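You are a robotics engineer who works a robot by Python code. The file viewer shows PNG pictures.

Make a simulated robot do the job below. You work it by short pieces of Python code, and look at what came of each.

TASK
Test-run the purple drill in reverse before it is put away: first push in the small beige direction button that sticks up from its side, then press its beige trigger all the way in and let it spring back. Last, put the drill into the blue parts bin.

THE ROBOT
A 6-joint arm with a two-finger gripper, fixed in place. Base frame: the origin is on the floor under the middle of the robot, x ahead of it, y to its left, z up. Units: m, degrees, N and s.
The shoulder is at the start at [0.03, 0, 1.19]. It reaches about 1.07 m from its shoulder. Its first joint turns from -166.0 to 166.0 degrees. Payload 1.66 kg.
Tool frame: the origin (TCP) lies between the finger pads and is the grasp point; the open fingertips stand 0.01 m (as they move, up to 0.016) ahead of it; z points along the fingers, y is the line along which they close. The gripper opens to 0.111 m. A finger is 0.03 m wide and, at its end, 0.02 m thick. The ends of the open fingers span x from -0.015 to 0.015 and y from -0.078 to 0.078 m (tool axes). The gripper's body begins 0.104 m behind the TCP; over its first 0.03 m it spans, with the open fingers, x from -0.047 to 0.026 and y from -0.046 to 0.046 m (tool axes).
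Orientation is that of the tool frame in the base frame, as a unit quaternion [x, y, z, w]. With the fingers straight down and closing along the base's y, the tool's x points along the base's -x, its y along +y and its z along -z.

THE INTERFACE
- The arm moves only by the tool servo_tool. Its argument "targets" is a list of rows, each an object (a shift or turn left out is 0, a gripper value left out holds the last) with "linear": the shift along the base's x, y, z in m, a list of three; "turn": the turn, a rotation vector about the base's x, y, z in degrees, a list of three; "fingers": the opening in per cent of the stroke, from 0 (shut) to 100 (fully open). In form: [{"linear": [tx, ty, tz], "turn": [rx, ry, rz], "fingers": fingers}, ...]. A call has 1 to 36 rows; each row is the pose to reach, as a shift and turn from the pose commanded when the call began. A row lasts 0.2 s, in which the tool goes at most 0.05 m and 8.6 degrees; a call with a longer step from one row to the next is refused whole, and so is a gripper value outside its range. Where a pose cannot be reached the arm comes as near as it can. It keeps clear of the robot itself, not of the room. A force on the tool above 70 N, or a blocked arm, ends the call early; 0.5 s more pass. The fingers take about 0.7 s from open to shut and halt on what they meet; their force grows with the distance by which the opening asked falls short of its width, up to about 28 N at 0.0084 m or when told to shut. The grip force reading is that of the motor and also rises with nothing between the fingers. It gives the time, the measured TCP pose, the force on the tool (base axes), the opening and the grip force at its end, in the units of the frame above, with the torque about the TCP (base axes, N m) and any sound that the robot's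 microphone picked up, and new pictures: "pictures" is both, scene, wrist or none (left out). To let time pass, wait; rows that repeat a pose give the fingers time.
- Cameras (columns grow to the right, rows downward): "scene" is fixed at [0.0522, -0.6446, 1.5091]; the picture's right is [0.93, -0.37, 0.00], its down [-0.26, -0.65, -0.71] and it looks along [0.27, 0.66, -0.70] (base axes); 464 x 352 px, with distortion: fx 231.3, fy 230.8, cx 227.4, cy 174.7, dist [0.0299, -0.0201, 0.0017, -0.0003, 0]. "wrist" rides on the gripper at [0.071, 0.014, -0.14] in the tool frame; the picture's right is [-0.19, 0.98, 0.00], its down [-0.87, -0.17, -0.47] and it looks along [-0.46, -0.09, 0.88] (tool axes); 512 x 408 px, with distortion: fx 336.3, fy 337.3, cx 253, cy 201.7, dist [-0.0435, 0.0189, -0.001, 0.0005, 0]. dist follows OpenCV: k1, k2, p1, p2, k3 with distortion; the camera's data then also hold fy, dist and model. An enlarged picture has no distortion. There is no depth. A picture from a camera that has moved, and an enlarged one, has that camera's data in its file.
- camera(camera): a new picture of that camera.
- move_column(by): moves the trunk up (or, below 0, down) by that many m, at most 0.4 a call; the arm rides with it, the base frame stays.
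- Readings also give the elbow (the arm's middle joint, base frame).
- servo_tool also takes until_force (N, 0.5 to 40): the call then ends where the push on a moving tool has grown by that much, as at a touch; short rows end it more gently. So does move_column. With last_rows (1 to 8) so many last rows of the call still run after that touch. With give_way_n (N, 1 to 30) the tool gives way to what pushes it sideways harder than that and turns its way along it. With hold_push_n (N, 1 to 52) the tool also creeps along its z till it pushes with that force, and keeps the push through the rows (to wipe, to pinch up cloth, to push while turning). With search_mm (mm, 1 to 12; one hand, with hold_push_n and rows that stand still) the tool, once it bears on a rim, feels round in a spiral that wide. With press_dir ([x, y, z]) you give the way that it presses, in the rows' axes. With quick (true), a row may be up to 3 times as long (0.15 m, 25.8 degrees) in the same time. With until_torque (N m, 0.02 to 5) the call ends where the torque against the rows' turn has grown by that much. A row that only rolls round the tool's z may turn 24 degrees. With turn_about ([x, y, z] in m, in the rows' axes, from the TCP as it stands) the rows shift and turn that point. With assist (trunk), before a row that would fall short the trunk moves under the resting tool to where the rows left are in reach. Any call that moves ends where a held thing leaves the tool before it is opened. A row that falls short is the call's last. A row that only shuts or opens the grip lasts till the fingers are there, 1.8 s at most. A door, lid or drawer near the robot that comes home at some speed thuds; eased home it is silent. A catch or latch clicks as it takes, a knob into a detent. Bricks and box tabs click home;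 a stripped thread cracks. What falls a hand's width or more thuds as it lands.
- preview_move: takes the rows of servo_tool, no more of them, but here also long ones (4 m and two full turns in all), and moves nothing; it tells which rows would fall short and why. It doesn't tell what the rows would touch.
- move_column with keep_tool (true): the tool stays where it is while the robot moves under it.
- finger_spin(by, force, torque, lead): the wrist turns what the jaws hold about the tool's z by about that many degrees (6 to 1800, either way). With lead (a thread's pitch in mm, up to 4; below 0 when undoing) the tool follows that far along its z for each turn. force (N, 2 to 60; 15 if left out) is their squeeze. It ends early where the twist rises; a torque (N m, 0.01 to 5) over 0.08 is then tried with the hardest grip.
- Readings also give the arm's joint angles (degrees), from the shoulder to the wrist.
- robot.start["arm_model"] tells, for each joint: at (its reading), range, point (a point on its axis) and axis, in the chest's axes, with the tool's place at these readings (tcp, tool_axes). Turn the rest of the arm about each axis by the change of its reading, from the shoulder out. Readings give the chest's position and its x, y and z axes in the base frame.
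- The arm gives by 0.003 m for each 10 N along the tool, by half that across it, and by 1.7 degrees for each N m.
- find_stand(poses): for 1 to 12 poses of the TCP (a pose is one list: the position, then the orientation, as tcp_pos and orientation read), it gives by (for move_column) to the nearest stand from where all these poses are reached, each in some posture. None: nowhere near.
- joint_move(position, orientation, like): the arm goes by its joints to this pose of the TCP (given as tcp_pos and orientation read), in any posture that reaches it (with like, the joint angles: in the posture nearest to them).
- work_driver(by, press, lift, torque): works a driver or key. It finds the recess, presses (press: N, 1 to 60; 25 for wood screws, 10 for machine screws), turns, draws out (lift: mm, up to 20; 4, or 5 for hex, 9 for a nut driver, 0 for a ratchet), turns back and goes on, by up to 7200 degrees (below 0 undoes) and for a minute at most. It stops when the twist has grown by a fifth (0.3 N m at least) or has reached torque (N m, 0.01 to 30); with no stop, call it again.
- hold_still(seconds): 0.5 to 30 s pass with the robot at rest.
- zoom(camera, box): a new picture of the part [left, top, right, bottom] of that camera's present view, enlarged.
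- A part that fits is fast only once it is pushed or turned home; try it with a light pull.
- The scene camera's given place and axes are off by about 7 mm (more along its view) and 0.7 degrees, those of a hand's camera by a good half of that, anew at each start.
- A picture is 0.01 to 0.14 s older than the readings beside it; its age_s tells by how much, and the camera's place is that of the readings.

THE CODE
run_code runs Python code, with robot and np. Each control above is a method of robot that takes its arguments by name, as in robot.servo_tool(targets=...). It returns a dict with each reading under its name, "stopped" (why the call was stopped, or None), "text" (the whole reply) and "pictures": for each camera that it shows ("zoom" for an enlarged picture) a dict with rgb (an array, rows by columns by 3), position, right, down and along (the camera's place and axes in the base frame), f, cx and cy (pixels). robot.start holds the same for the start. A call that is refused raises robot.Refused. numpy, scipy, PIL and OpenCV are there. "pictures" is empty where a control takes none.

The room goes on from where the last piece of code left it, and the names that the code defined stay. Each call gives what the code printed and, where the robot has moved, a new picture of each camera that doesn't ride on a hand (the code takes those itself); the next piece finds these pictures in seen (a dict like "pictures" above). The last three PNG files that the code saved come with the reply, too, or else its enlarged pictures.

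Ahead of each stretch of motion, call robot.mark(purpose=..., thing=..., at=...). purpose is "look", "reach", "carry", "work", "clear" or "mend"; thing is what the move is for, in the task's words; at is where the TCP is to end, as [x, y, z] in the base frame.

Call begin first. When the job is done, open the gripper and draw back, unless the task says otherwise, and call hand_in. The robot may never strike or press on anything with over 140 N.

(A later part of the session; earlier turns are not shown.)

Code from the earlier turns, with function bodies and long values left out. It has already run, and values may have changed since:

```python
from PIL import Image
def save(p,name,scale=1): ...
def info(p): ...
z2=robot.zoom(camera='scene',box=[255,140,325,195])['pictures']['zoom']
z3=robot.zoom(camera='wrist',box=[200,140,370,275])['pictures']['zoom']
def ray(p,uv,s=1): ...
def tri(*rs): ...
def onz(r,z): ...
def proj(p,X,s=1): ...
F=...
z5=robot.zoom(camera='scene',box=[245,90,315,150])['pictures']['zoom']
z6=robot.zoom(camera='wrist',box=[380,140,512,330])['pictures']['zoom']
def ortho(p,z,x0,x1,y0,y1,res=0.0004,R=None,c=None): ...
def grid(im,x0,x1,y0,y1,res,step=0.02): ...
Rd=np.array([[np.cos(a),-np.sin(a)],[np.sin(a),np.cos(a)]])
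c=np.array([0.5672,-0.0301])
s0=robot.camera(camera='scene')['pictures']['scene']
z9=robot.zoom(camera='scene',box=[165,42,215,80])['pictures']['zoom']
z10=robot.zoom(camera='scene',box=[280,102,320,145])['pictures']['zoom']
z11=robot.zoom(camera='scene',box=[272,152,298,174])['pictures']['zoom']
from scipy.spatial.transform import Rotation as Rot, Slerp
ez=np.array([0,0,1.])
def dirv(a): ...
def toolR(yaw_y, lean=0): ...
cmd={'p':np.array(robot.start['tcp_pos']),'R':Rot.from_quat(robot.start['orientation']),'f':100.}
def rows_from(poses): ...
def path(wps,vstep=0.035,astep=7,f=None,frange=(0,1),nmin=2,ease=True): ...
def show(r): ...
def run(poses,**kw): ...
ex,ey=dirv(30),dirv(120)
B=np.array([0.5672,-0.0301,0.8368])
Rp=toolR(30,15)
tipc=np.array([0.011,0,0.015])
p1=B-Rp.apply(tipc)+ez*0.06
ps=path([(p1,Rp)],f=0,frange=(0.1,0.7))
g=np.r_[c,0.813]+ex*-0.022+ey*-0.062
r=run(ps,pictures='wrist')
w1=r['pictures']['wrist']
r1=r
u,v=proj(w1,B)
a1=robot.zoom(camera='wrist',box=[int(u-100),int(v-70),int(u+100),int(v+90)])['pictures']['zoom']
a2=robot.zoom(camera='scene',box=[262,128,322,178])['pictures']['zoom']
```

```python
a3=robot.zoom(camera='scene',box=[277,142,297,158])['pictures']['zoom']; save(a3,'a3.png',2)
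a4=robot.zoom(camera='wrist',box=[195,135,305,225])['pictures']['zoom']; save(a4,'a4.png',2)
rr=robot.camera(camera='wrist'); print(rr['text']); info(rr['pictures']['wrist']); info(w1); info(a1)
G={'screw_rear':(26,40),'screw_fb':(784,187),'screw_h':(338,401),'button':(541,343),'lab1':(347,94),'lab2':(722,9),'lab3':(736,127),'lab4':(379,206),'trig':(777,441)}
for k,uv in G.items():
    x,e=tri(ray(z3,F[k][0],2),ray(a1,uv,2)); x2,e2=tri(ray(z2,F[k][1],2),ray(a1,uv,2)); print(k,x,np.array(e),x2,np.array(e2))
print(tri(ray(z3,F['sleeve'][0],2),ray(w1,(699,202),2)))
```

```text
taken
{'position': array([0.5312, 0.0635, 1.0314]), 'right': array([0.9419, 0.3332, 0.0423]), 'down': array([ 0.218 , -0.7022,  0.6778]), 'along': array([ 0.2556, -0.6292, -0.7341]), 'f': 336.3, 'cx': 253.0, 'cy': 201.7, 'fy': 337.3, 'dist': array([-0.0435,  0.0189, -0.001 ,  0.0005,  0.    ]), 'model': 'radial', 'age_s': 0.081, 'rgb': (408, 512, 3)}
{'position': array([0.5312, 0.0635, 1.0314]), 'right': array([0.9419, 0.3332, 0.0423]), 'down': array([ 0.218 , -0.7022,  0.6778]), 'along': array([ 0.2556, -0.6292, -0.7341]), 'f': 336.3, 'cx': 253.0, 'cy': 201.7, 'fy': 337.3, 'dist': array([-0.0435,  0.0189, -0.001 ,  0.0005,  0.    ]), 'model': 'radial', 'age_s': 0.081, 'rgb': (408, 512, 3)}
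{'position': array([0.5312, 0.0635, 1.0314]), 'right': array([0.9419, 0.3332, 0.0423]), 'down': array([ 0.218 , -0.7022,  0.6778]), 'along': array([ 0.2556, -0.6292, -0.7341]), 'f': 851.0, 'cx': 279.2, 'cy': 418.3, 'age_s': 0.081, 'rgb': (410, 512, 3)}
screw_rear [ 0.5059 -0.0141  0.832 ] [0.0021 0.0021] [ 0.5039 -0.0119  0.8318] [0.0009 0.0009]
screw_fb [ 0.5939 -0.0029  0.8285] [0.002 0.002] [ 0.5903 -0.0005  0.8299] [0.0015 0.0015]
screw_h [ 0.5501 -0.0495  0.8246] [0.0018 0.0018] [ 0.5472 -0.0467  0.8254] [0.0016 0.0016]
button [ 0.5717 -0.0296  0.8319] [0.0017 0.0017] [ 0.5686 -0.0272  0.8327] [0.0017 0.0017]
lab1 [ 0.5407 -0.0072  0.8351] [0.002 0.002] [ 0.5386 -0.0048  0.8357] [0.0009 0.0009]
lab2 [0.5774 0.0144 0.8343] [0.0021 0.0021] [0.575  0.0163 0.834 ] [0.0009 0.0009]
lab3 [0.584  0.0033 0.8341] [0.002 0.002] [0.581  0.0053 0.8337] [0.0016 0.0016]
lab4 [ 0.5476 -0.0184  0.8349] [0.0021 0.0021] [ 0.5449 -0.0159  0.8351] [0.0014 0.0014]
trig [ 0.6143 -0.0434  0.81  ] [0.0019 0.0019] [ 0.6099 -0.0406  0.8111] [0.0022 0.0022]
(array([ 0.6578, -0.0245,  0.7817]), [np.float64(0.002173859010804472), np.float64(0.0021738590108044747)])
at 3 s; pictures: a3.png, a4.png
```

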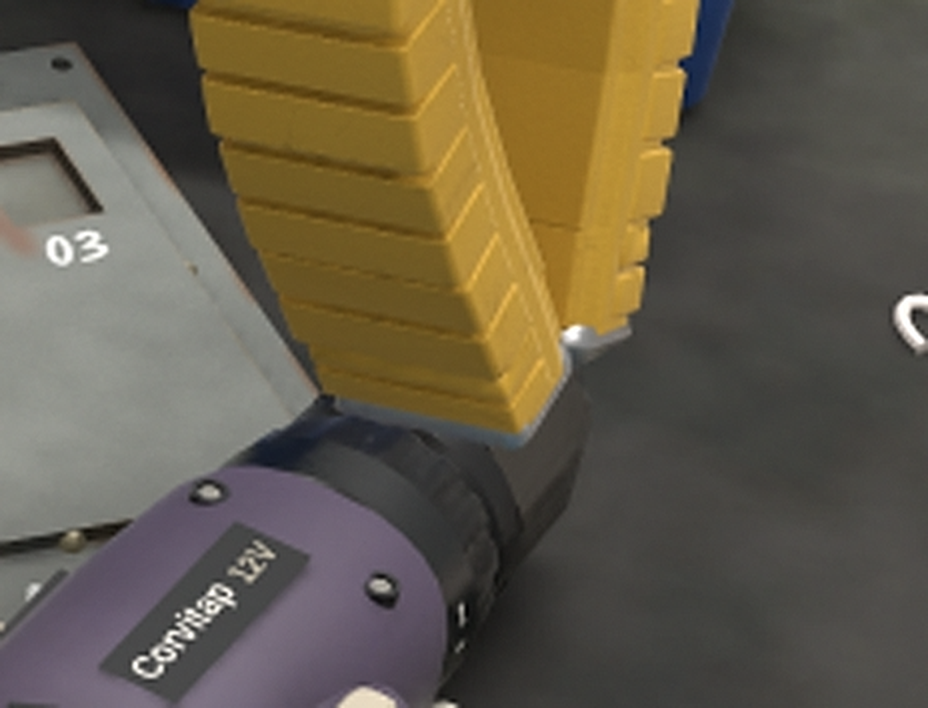

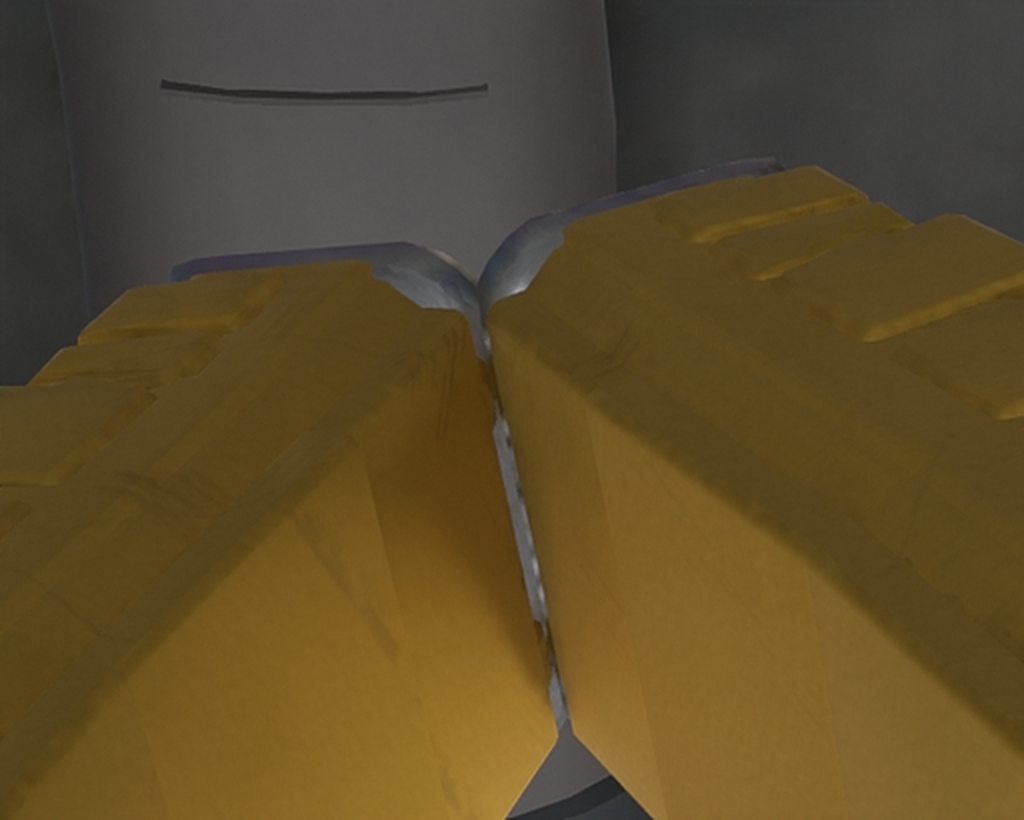

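```python
from scipy.optimize import least_squares
T0=(np.array(robot.start['tcp_pos']),Rot.from_quat(robot.start['orientation']))
T1=(np.array(r1['tcp_pos']),Rot.from_quat(r1['orientation']))
def corr(p,d):
    M=np.stack([p['right'],p['down'],p['along']],1)
    q=dict(p);M2=M@Rot.from_rotvec(d[3:6]).as_matrix()
    q['position']=p['position']+M@d[:3];q['right'],q['down'],q['along']=M2.T
    return q
obs=[]
for k,(a_,b_) in F.items():
    s=3 if k in('trig','clip','bit') else 1
    obs+= [(k,z3,'w',a_,1.5*s),(k,z2,'s',b_,1.5*s)]
for k,uv in G.items(): obs.append((k,a1,'w1',uv,2*(3 if k=='trig' else 1)))
obs+=[('sleeve',w1,'w1',(699,202),1.5),('screw_ft',w1,'w1',(590,39),1.5)]
obs+=[('binb',z6,'w',(813,103),6),('binb',z5,'s',(148,508),4),('bint',z6,'w',(1018,232),4),('bint',z5,'s',(165,275),3)]
obs+=[('pl',z3,'w',(853,437),1.5),('pl',z2,'s',(262,207),30),('pl2',z3,'w',(868,99),1.5),('pl2',z2,'s',(103,236),300)]
names=sorted({o[0] for o in obs})
X0=np.array([tri(*[ray(o[1],o[3],2) for o in obs if o[0]==n])[0] for n in names])
def cams(x,o):
    if o[2]=='s': return corr(o[1],x[6:12])
    if o[2]=='w': return corr(o[1],x[:6]+x[12:18])
    return corr(o[1],x[:6])
def res(x,detail=False):
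    X=x[24:].reshape(-1,3);out=[]
    for o in obs: out+=list((proj(cams(x,o),X[names.index(o[0])],2)-o[3])/o[4])
    ty,tz,cz,tx,cx_,_=x[18:24]
    W=lambda v:T1[0]+T1[1].apply(v)
    A=corr(a4,x[:6]);S=corr(a3,x[6:12]);n0=len(out)
    out+=list((proj(A,W([tx,-ty,tz]),2)-(172,268))/5)+list((proj(A,W([tx,ty,tz]),2)-(773,158))/5)
    out+=list((proj(A,W([cx_,0,cz]),2)-(477,312))/[3,10])+list((proj(A,W([-cx_,0,cz]),2)-(565,728))/[3,10])
    out+=list((proj(S,W([-tx,-ty,tz]),2)-(522,445))/6)+list((proj(S,W([tx,-ty,tz]),2)-(337,410))/6)+list((proj(S,W([-tx,ty,tz]),2)-(630,335))/8)
    if detail: print(np.array(out[:n0]),np.array(out[n0:]))
    out+=list(x[:3]/0.0025)+list(x[3:6]/np.radians(0.3))+list(x[6:9]/[0.005,0.005,0.009])+list(x[9:12]/np.radians(0.5))+list(x[12:15]/0.0015)+list(x[15:18]/np.radians(0.2))
    out+=[(tx-0.0145)/0.0007,(tz-0.014)/0.003,(cx_-0.012)/0.002,_]
    return np.array(out)
x0=np.r_[np.zeros(18),0.018,0.014,0.005,0.0145,0.012,0,X0.ravel()]
sol=least_squares(res,x0,x_scale=0.001,loss='soft_l1');x=sol.x;res(x,True)
print(x[:6],x[6:12],x[12:18],x[18:24])
PX=dict(zip(names,x[24:].reshape(-1,3)))
for n in names: print(n,PX[n])
dW,dS,dW0=x[:6].copy(),x[6:12].copy(),x[:6]+x[12:18]; tipgeo=x[18:24].copy()
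```

```text
[ 0.2194 -0.0311 -0.1961  0.1111  0.5051 -0.1957  0.0802  0.1664  0.1596
  0.1115  0.1363  0.0897 -0.2114  0.4934  0.1247 -0.0164 -0.4408  0.5724
  0.3417 -0.205  -0.0004 -0.0321  0.0325 -0.0213 -0.0016 -0.0538  0.0501
 -0.0364 -0.057  -0.604   0.0135 -0.0914 -0.2071 -0.1487  0.2245 -0.2446
  0.4174  0.6063 -0.8279  0.6095 -0.1187 -0.1495 -1.2597  0.0153 -0.6402
 -0.4206  0.5675 -0.682   0.1661 -0.2638  0.4054 -0.0349  0.0358  0.1396
 -0.1095 -0.0243 -0.2104 -0.3134 -0.2745 -0.5052 -0.0459  0.1568  0.3126
  0.2325  0.0502 -0.2165 -0.0441  0.0333 -0.0007 -0.119   0.5272  0.3912
 -0.028   0.3738 -0.0238  0.2367 -0.1757  0.0476 -0.0008  0.0121 -0.0111
  0.0043  0.0013 -0.0443  3.6014 -0.5494 -0.      0.     -0.0003  0.0001] [ 0.1517  0.103   0.0382 -0.0493 -0.4058  0.2747  0.3904 -0.2967  0.2345
  0.4579 -0.4388 -0.2208  0.1887  0.0001]
[0.0026 0.0012 0.0024 0.0025 0.0008 0.0007] [ 0.0003  0.0015 -0.0129 -0.0014  0.0031 -0.012 ] [ 0.0001  0.0002  0.0002  0.0009 -0.0005  0.    ] [ 0.0159  0.0122  0.0036  0.0141  0.012  -0.    ]
binb [0.5795 0.282  0.7863]
bint [0.5725 0.2758 0.9119]
bit [0.6984 0.0796 0.8108]
button [ 0.5731 -0.0283  0.8328]
clip [0.7519 0.0687 0.7856]
lab1 [ 0.5427 -0.006   0.8355]
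lab2 [0.5789 0.0153 0.8347]
lab3 [0.5853 0.0042 0.8345]
lab4 [ 0.5494 -0.0172  0.8351]
pl [0.6339 0.0628 0.7854]
pl2 [0.5242 0.0739 0.7871]
screw_fb [ 0.5947 -0.0017  0.8303]
screw_ft [0.5806 0.0256 0.8317]
screw_h [ 0.5519 -0.048   0.8251]
screw_rear [ 0.5081 -0.0131  0.8314]
sleeve [ 0.6572 -0.0228  0.7848]
trig [ 0.6149 -0.0418  0.8113]
at 3 s; pictures: none, as the robot has not moved
```

```python
B=PX['button'].copy()
corner=np.array([0.0141,-0.0155,0.0125])
off=np.array(r1['tcp_pos'])-cmd['p']; print(off)
cmd['p']=np.array(r1['tcp_pos'])
p2=B+ex*0.001+ey*0.0022+ez*0.008-Rp.apply(corner)
robot.mark(purpose='reach',thing='direction button of the purple drill',at=[float(v) for v in p2])
r=run(path([(p2,Rp)],vstep=0.018)); print(p2)
def wz(X,hw=60):
    w=robot.camera(camera='wrist')['pictures']['wrist'];u,v=proj(corr(w,dW),X)
    return corr(robot.zoom(camera='wrist',box=[int(max(0,u-hw)),int(max(0,v-hw*0.8)),int(min(512,u+hw)),int(min(408,v+hw*0.8))])['pictures']['zoom'],dW)
def sz(X,hw=14):
    u,v=proj(corr(s0,dS),X)
    return corr(robot.zoom(camera='scene',box=[int(u-hw),int(max(0,v-hw*0.76)),int(u+hw),int(v+hw*0.76)])['pictures']['zoom'],dS)
b1=wz(B);save(b1,'b1.png',2);b2=sz(B);save(b2,'b2.png',2)
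print(proj(b1,B,2),proj(b2,B,2))
C=np.array(r['tcp_pos'])+Rot.from_quat(r['orientation']).apply(corner);print(C,(C-B)@ex,(C-B)@ey,proj(b1,C,2),proj(b2,C,2))
```

```text
[0.0021 0.0023 0.0009]
{'stopped': None, 't': 4.5, 'tcp_pos': [0.5899, -0.0303, 0.8551], 'orientation': [0.494, 0.86, -0.066, 0.11], 'contact_force': [0.4, -0.4, -0.3], 'moment': [-0.03, 0.04, -0.02], 'width': 0.0, 'finger_force': 20.4, 'joint angles': [-2.8, 52.6, 0.0, 157.7, -13.2, 83.4, 63.3]} []
[ 0.5915 -0.0272  0.8565]
[517.1507 414.4081] [475.9363 367.0851]
[ 0.5712 -0.0291  0.8395] -0.0020701860968278495 0.00028542130052857544 [476.8058 484.1101] [475.615 338.92 ]
at 5 s; pictures: scene, b1.png, b2.png
```

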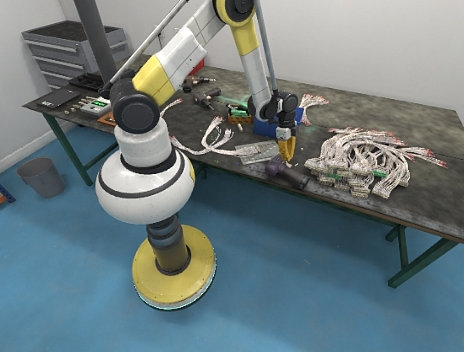

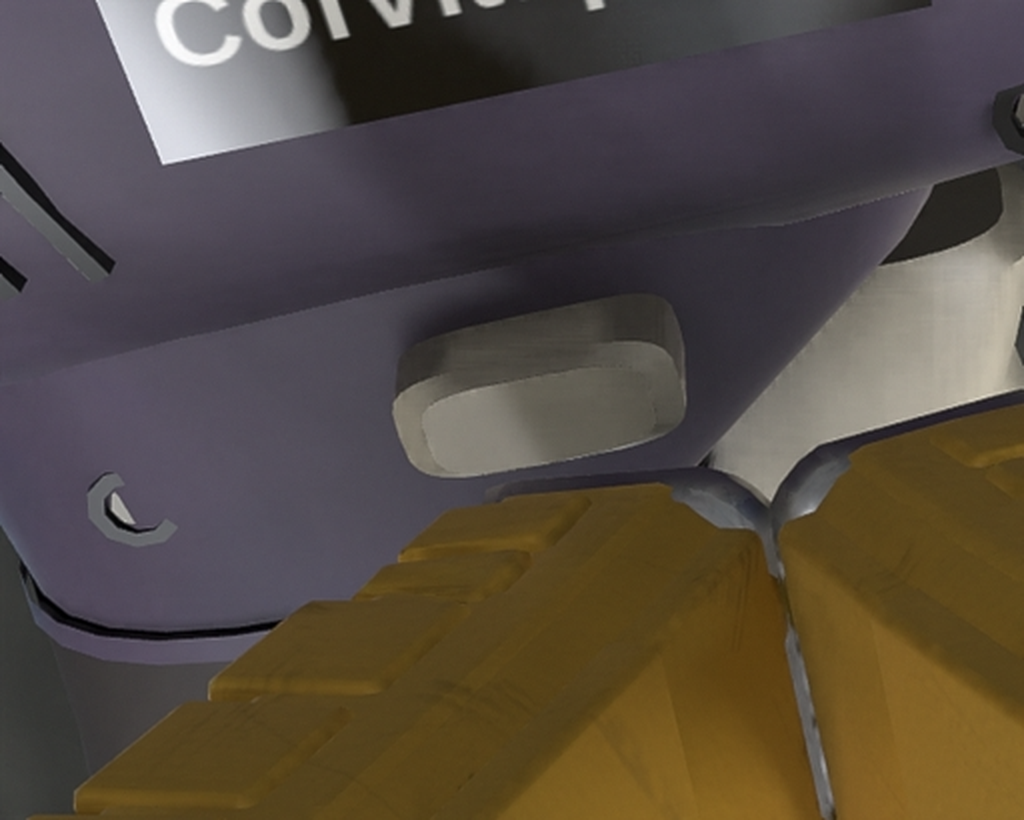

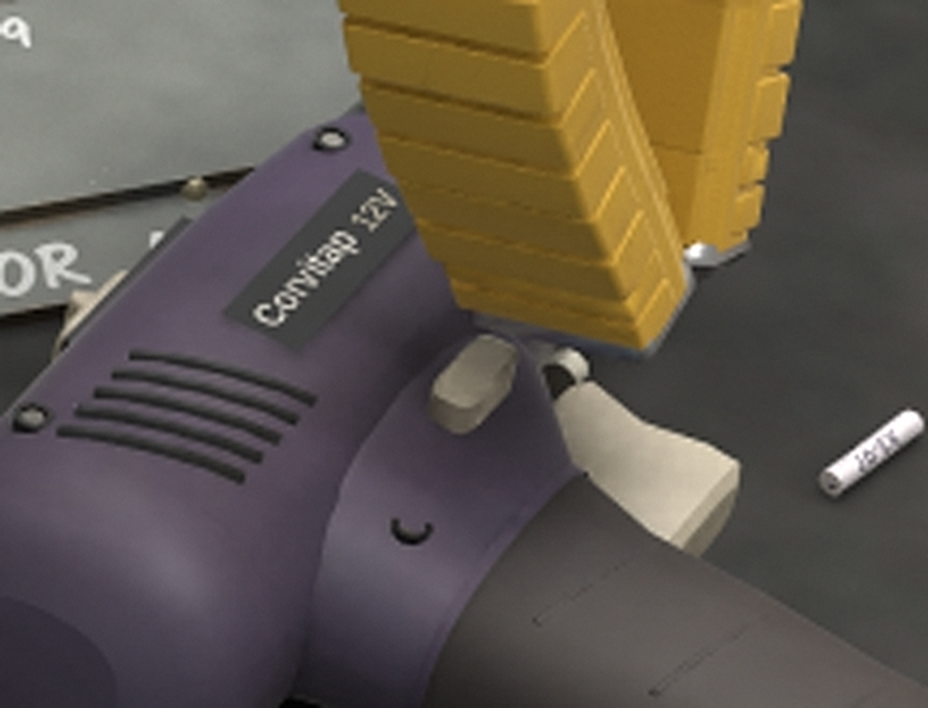

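```python
Bm,e=tri(ray(b1,(540,420),2),ray(b2,(477,368),2));Cm,e2=tri(ray(b1,(490,490),2),ray(b2,(478,322),2))
print(Bm,e,Cm,e2,(Cm-Bm)@ex,(Cm-Bm)@ey,(Cm-Bm)[2])
sh=ex*(0.0-(Cm-Bm)@ex)+ey*np.clip(0.0022-(Cm-Bm)@ey,-0.002,0.002);print(sh)
p0=cmd['p'].copy();zs=[0.003,0.006,0.008,0.010,0.012,0.014,0.016,0.018,0.020]
ps=[(p0+sh*min(1,(i+1)/2)-ez*z,Rp,None) for i,z in enumerate(zs)]
robot.mark(purpose='work',thing='direction button of the purple drill',at=[float(v) for v in p0+sh-ez*0.015])
r=run(ps,until_force=12);print(r['text'])
b3=wz(B);save(b3,'b1.png',2);b4=sz(B);save(b4,'b2.png',2)
```

```text
[ 0.5741 -0.0282  0.8324] [np.float64(0.0005237995077502184), np.float64(0.0005237995077502025)] [ 0.5718 -0.0279  0.8415] [np.float64(0.00011886304093141278), np.float64(0.00011886304093121507)] -0.0017954344508989192 0.00142333471718012 0.009087621326086204
[0.0012 0.0016 0.    ]
{'stopped': None, 't': 6.6, 'tcp_pos': [0.5898, -0.0274, 0.8394], 'orientation': [0.494, 0.86, -0.067, 0.11], 'contact_force': [2.4, -1.0, 10.0], 'moment': [-0.02, 0.1, 0.01], 'width': 0.0, 'finger_force': 20.7, 'joint angles': [-3.0, 55.2, 0.0, 159.2, -13.3, 83.5, 63.5]} ['heard: click']
t: 6.6
tcp_pos: [0.5898, -0.0274, 0.8394]
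orientation: [0.494, 0.86, -0.067, 0.11]
contact_force: [2.4, -1.0, 10.0]
moment: [-0.02, 0.1, 0.01]
width: 0.0
finger_force: 20.7
joint angles: [-3.0, 55.2, 0.0, 159.2, -13.3, 83.5, 63.5]
elbow: [0.3399, 0.0152, 1.3995]
joints allow a turn about the tool's z of: [100.0, -230.0]
trunk travel left (down, up): [-0.187, 0.403]
chest position: [-0.0009, -0.0, 1.1896]
chest axes: [[1.0, 0.0, 0.0003], [0.0, 1.0, -0.0001], [-0.0003, 0.0001, 1.0]]
heard: click
at 7 s; pictures: scene, b1.png, b2.png
```

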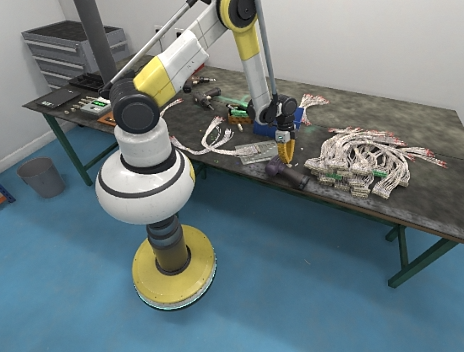

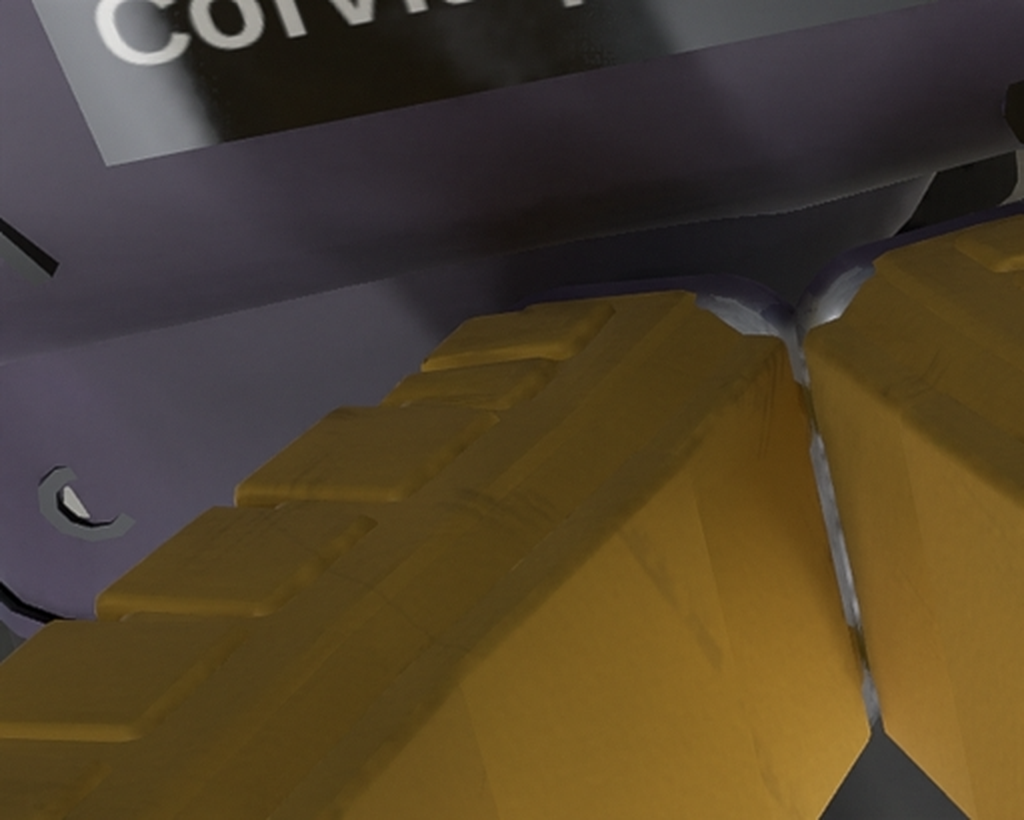

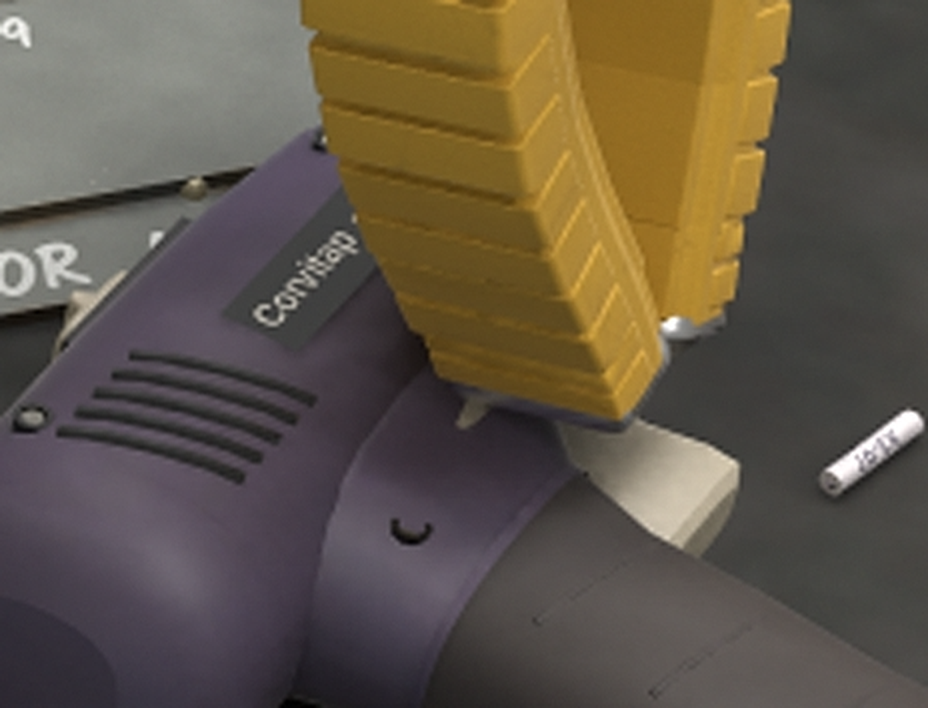

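```python
c=B[:2].copy(); zm=0.809
z3c=corr(z3,dW0); w1c=corr(w1,dW); z2c=corr(z2,dS)
im=grid(ortho(z3c,zm,-0.1,0.18,-0.16,0.08,0.00028,Rd,c),-0.1,0.18,-0.16,0.08,0.00028)
Image.fromarray(im).save('o.png')
im=grid(ortho(w1c,zm,-0.1,0.18,-0.16,0.08,0.00028,Rd,c),-0.1,0.18,-0.16,0.08,0.00028)
Image.fromarray(im).save('o2.png')
def dl(X): X=np.array(X)-np.r_[c,zm]; return np.array([X@ex,X@ey,X[2]])*1000
print('pile corner',dl(tri(ray(z3c,(483,660),2),ray(z2c,(662,285),2))[0]),dl(tri(ray(z3c,(462,625),2),ray(z2c,(643,318),2))[0]))
print('battery clip',dl(tri(ray(z3c,(86,447),2),ray(z2c,(604,596),2))[0]))
for a_,b_ in [((200,458),(556,481)),((241,519),(597,446)),((264,424),(503,450)),((328,391),(455,418))]:
    q,e=tri(ray(z3c,a_,2),ray(z2c,b_,2)); print('handle top',dl(q),e)
for n in names: print(n,dl(PX[n]))
```

```text
pile corner [ 65.6606 -74.3337  17.6782] [ 56.3404 -74.214    8.9085]
battery clip [ -61.0345 -120.5952   -2.1203]
handle top [-43.614  -89.7551  17.2949] [np.float64(6.400717015636214e-05), np.float64(6.400717015632631e-05)]
handle top [-21.8419 -93.5724  19.2075] [np.float64(0.00016093233321518694), np.float64(0.00016093233321522968)]
handle top [-39.4984 -69.1167  15.6701] [np.float64(0.00015689666305436926), np.float64(0.00015689666305414122)]
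handle top [-35.0694 -49.0589  14.712 ] [np.float64(8.6268937889713e-05), np.float64(8.626893788943352e-05)]
binb [160.6858 265.5755 -22.7331]
bint [151.5821 263.6983 102.8718]
bit [162.4756  30.7629   1.7665]
button [ 0.      0.     23.7924]
clip [203.362   -5.3471 -23.3898]
lab1 [-15.2423  34.5221  26.5174]
lab2 [26.8243 34.8805 25.6984]
lab3 [26.8677 22.0839 25.5303]
lab4 [-14.9997  21.5337  26.1267]
pl [ 98.1884  48.5028 -23.6399]
pl2 [  8.7226 112.9939 -21.9449]
screw_fb [31.9938 12.2825 21.2849]
screw_ft [33.4316 42.9065 22.6734]
screw_h [-28.2584  -6.4619  16.0647]
screw_rear [-48.6974  45.6549  22.3501]
sleeve [ 75.6202 -37.2901 -24.1552]
trig [ 29.4566 -32.5852   2.3165]
at 7 s; pictures: o.png, o2.png
```

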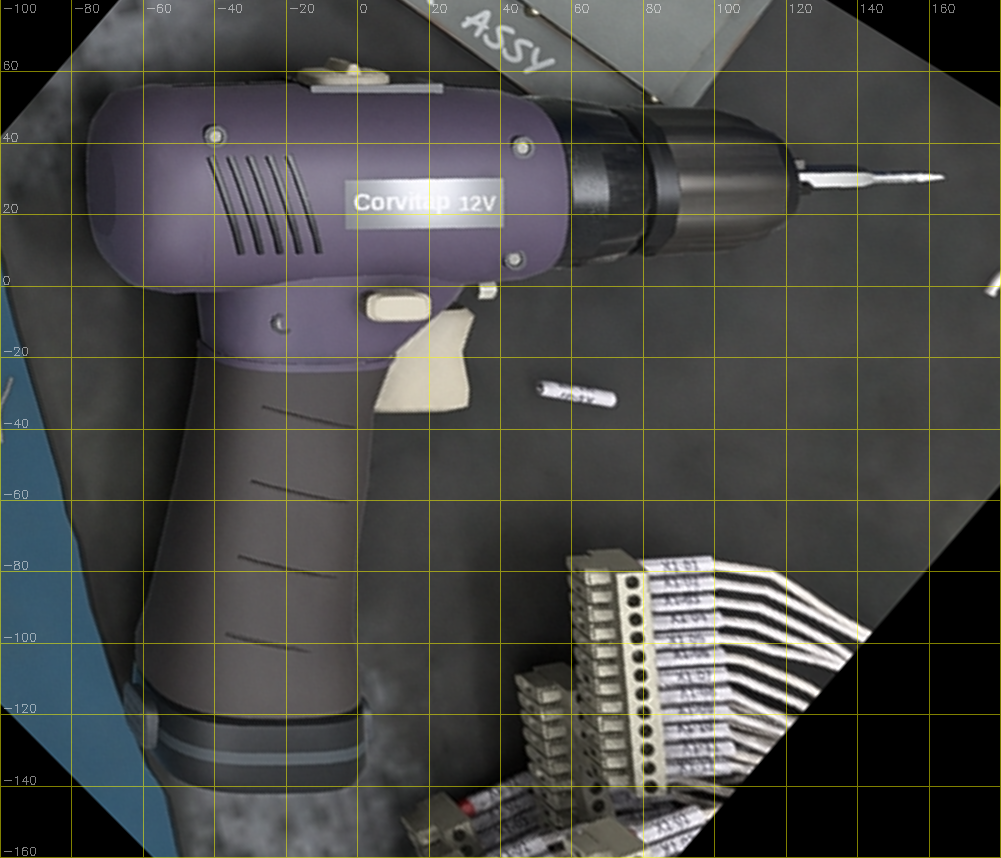

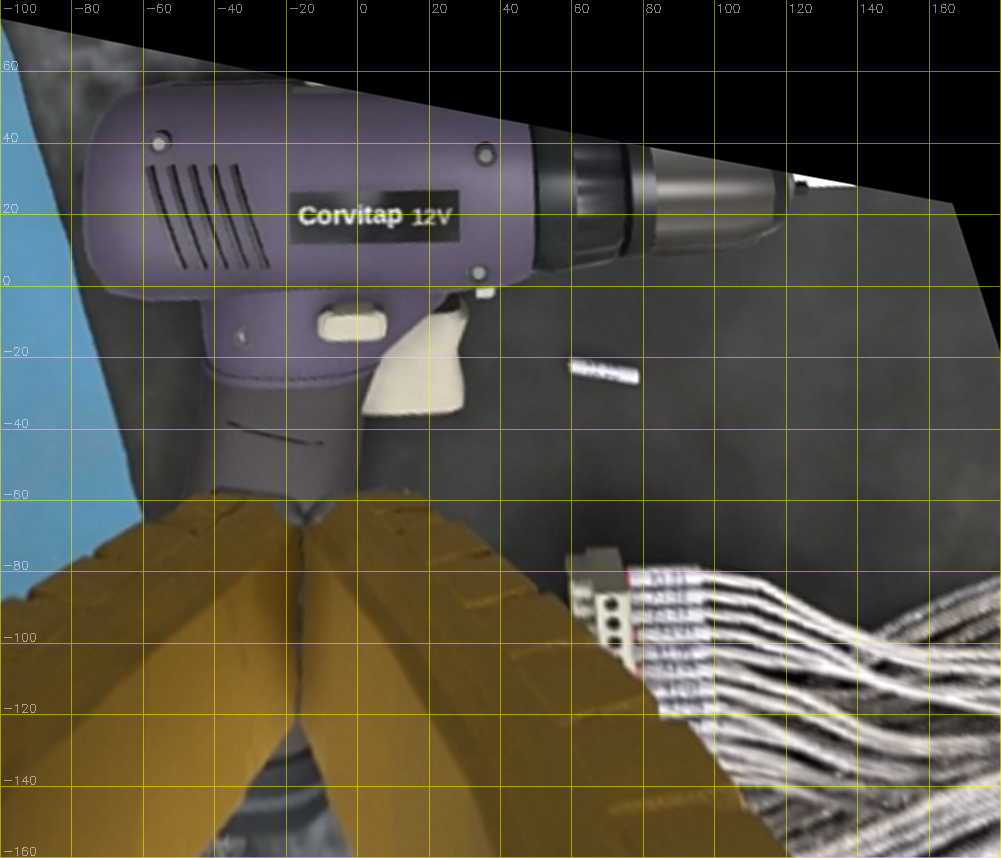

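```python
def D(x,y,z=0): return np.r_[c,zm]+(ex*x+ey*y+ez*z)/1000
Rt=toolR(24,0)
pt=D(-8,-28,-3)
robot.mark(purpose='reach',thing='trigger of the purple drill',at=[float(v) for v in pt])
up=cmd['p']+ez*0.022
ps=path([(up,Rp),(pt+ez*0.060,Rt)],vstep=0.014,astep=6,f=87,frange=(0.25,0.75));print(len(ps))
r=run(ps);print(pt+ez*0.06)
b5=wz(D(-8,-15,5),130);save(b5,'b1.png',2);b6=sz(B,24);save(b6,'b2.png',2)
```

```text
6
{'stopped': None, 't': 8.2, 'tcp_pos': [0.5771, -0.0595, 0.8659], 'orientation': [0.544, 0.839, 0.0, -0.001], 'contact_force': [-0.4, 0.5, 0.1], 'moment': [-0.02, -0.03, 0.01], 'width': 0.0967, 'finger_force': 0.1, 'joint angles': [6.2, 51.4, 0.0, 152.7, 0.1, 90.1, 59.7]} []
[ 0.5802 -0.0566  0.866 ]
at 8 s; pictures: scene, b1.png, b2.png
```

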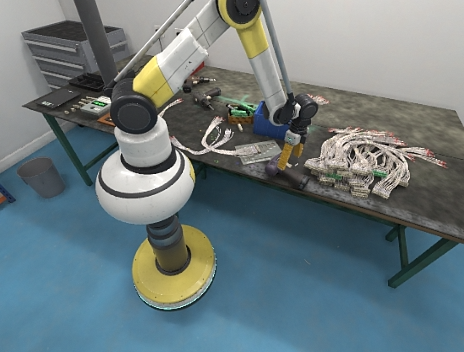

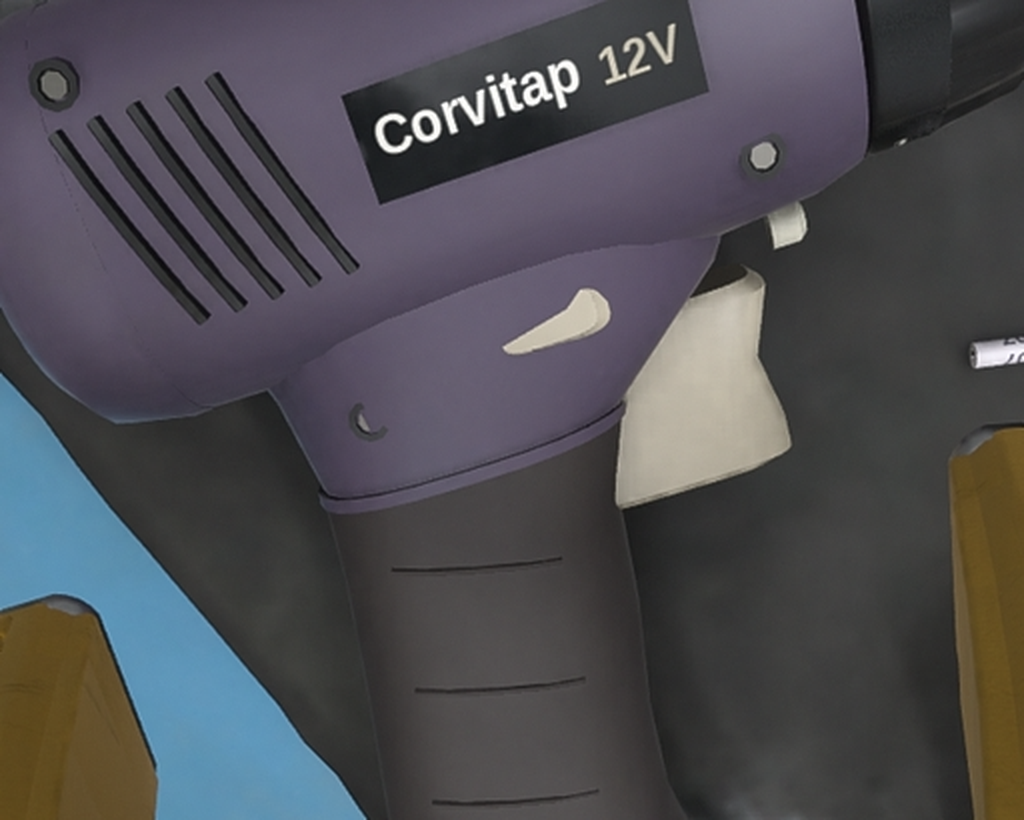

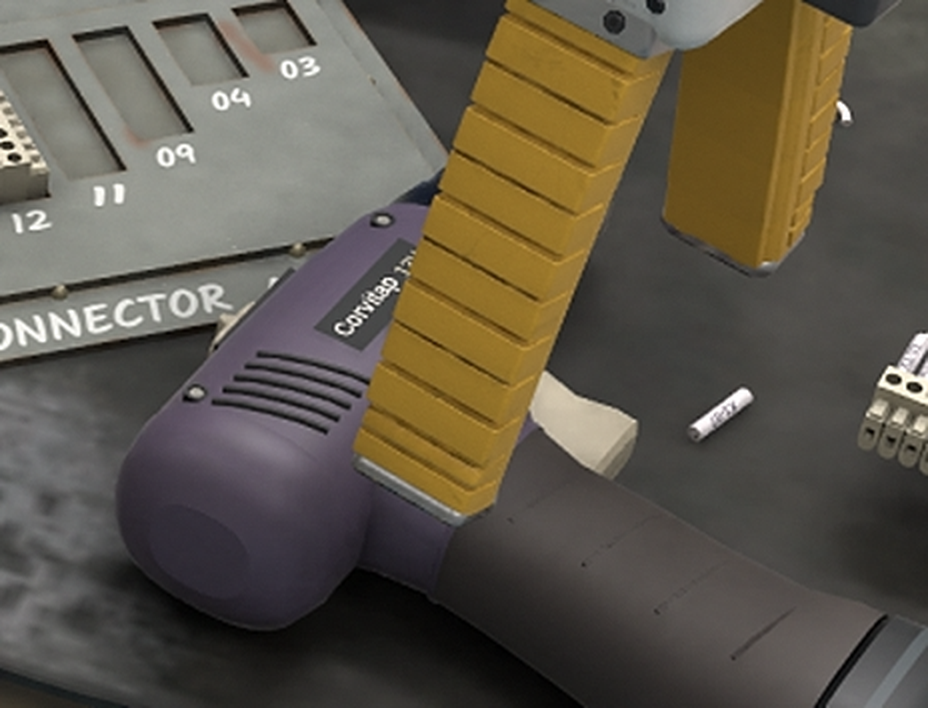

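```python
cmd['p']=cmd['p']-off
print('check',dl(onz(ray(b5,(763,156),2),PX['screw_fb'][2])),dl(onz(ray(b5,(54,84),2),PX['screw_rear'][2])))
r=run(path([(pt,Rt)],vstep=0.015));print(pt)
b5=wz(D(-8,-22,5),135);save(b5,'b1.png',2);b6=sz(D(0,-25,0),24);save(b6,'b2.png',2)
im=grid(ortho(b5,zm,-0.08,0.07,-0.08,0.04,0.00018,Rd,c),-0.08,0.07,-0.08,0.04,0.00018,0.01)
Image.fromarray(im).save('o.png')
```

```text
check [33.2955 12.3176 21.2849] [-47.6903  45.3894  22.3501]
{'stopped': None, 't': 9.5, 'tcp_pos': [0.581, -0.0553, 0.8066], 'orientation': [0.544, 0.839, -0.001, -0.001], 'contact_force': [-0.2, 1.3, 0.5], 'moment': [0.01, 0.02, 0.01], 'width': 0.0967, 'finger_force': 0.6, 'joint angles': [5.7, 60.0, 0.0, 158.2, -0.1, 90.1, 60.2]} []
[ 0.5802 -0.0566  0.806 ]
at 10 s; pictures: scene, b1.png, b2.png, o.png
```

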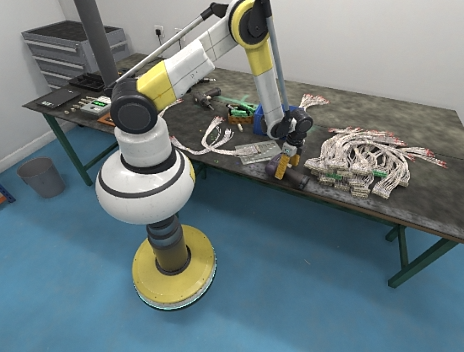

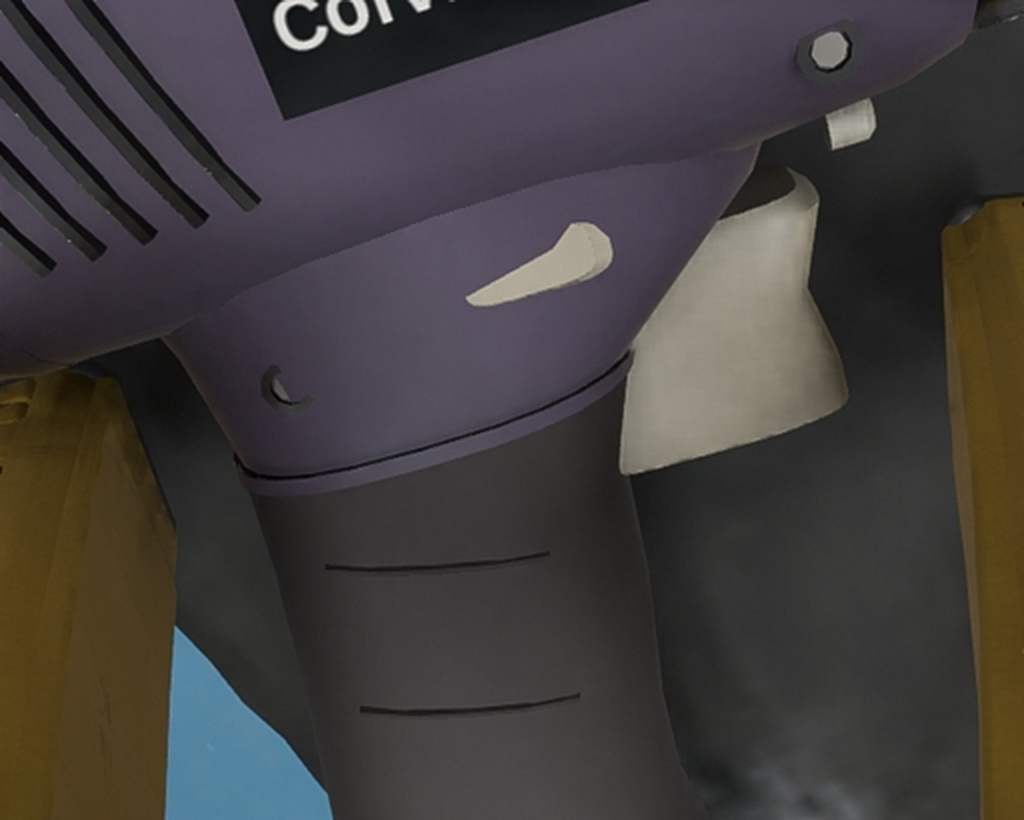

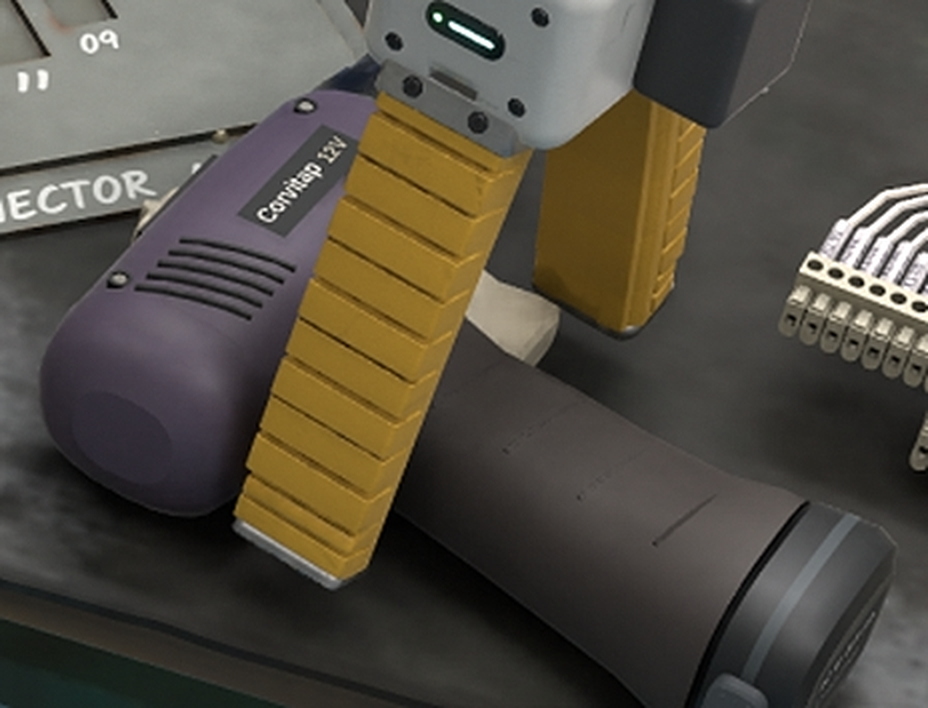

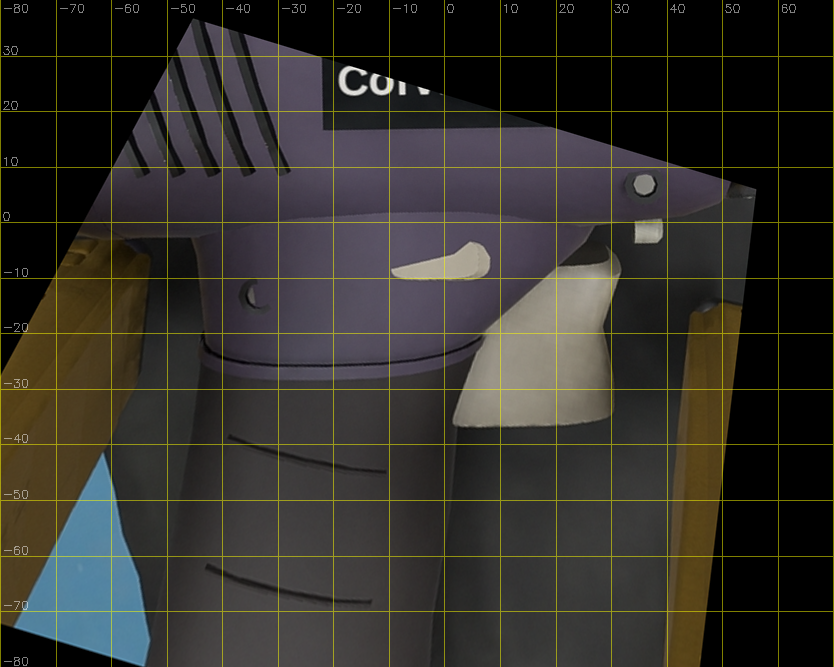

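```python
ty=dirv(24)
robot.mark(purpose='work',thing='trigger of the purple drill',at=[float(v) for v in pt-ty*0.005])
ps=[(pt,Rt,72),(pt-ty*0.001,Rt,64),(pt-ty*0.003,Rt,56),(pt-ty*0.005,Rt,48),(pt-ty*0.005,Rt,40)]
r=run(ps);print(r['text'])
b7=wz(D(-8,-22,5),135);save(b7,'b1.png',2);b8=sz(D(20,-15,0),34);save(b8,'b2.png',2)
im=grid(ortho(b7,zm,-0.08,0.07,-0.08,0.04,0.00018,Rd,c),-0.08,0.07,-0.08,0.04,0.00018,0.01)
Image.fromarray(im).save('o.png')
```

```text
{'stopped': None, 't': 11.4, 'tcp_pos': [0.5777, -0.0581, 0.8064], 'orientation': [0.544, 0.839, 0.002, -0.001], 'contact_force': [2.0, 0.6, -0.5], 'moment': [0.01, -0.16, 0.05], 'width': 0.0644, 'finger_force': 25.6, 'joint angles': [6.1, 59.8, 0.0, 158.8, 0.3, 89.9, 59.7]} ['heard: click']
t: 11.4
tcp_pos: [0.5777, -0.0581, 0.8064]
orientation: [0.544, 0.839, 0.002, -0.001]
contact_force: [2.0, 0.6, -0.5]
moment: [0.01, -0.16, 0.05]
width: 0.0644
finger_force: 25.6
joint angles: [6.1, 59.8, 0.0, 158.8, 0.3, 89.9, 59.7]
elbow: [0.3517, -0.0373, 1.378]
joints allow a turn about the tool's z of: [110.0, -230.0]
trunk travel left (down, up): [-0.187, 0.403]
chest position: [-0.0002, -0.0, 1.1895]
chest axes: [[1.0, 0.0, -0.0003], [0.0, 1.0, -0.0001], [0.0003, 0.0001, 1.0]]
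heard: click
at 12 s; pictures: scene, b1.png, b2.png, o.png
```

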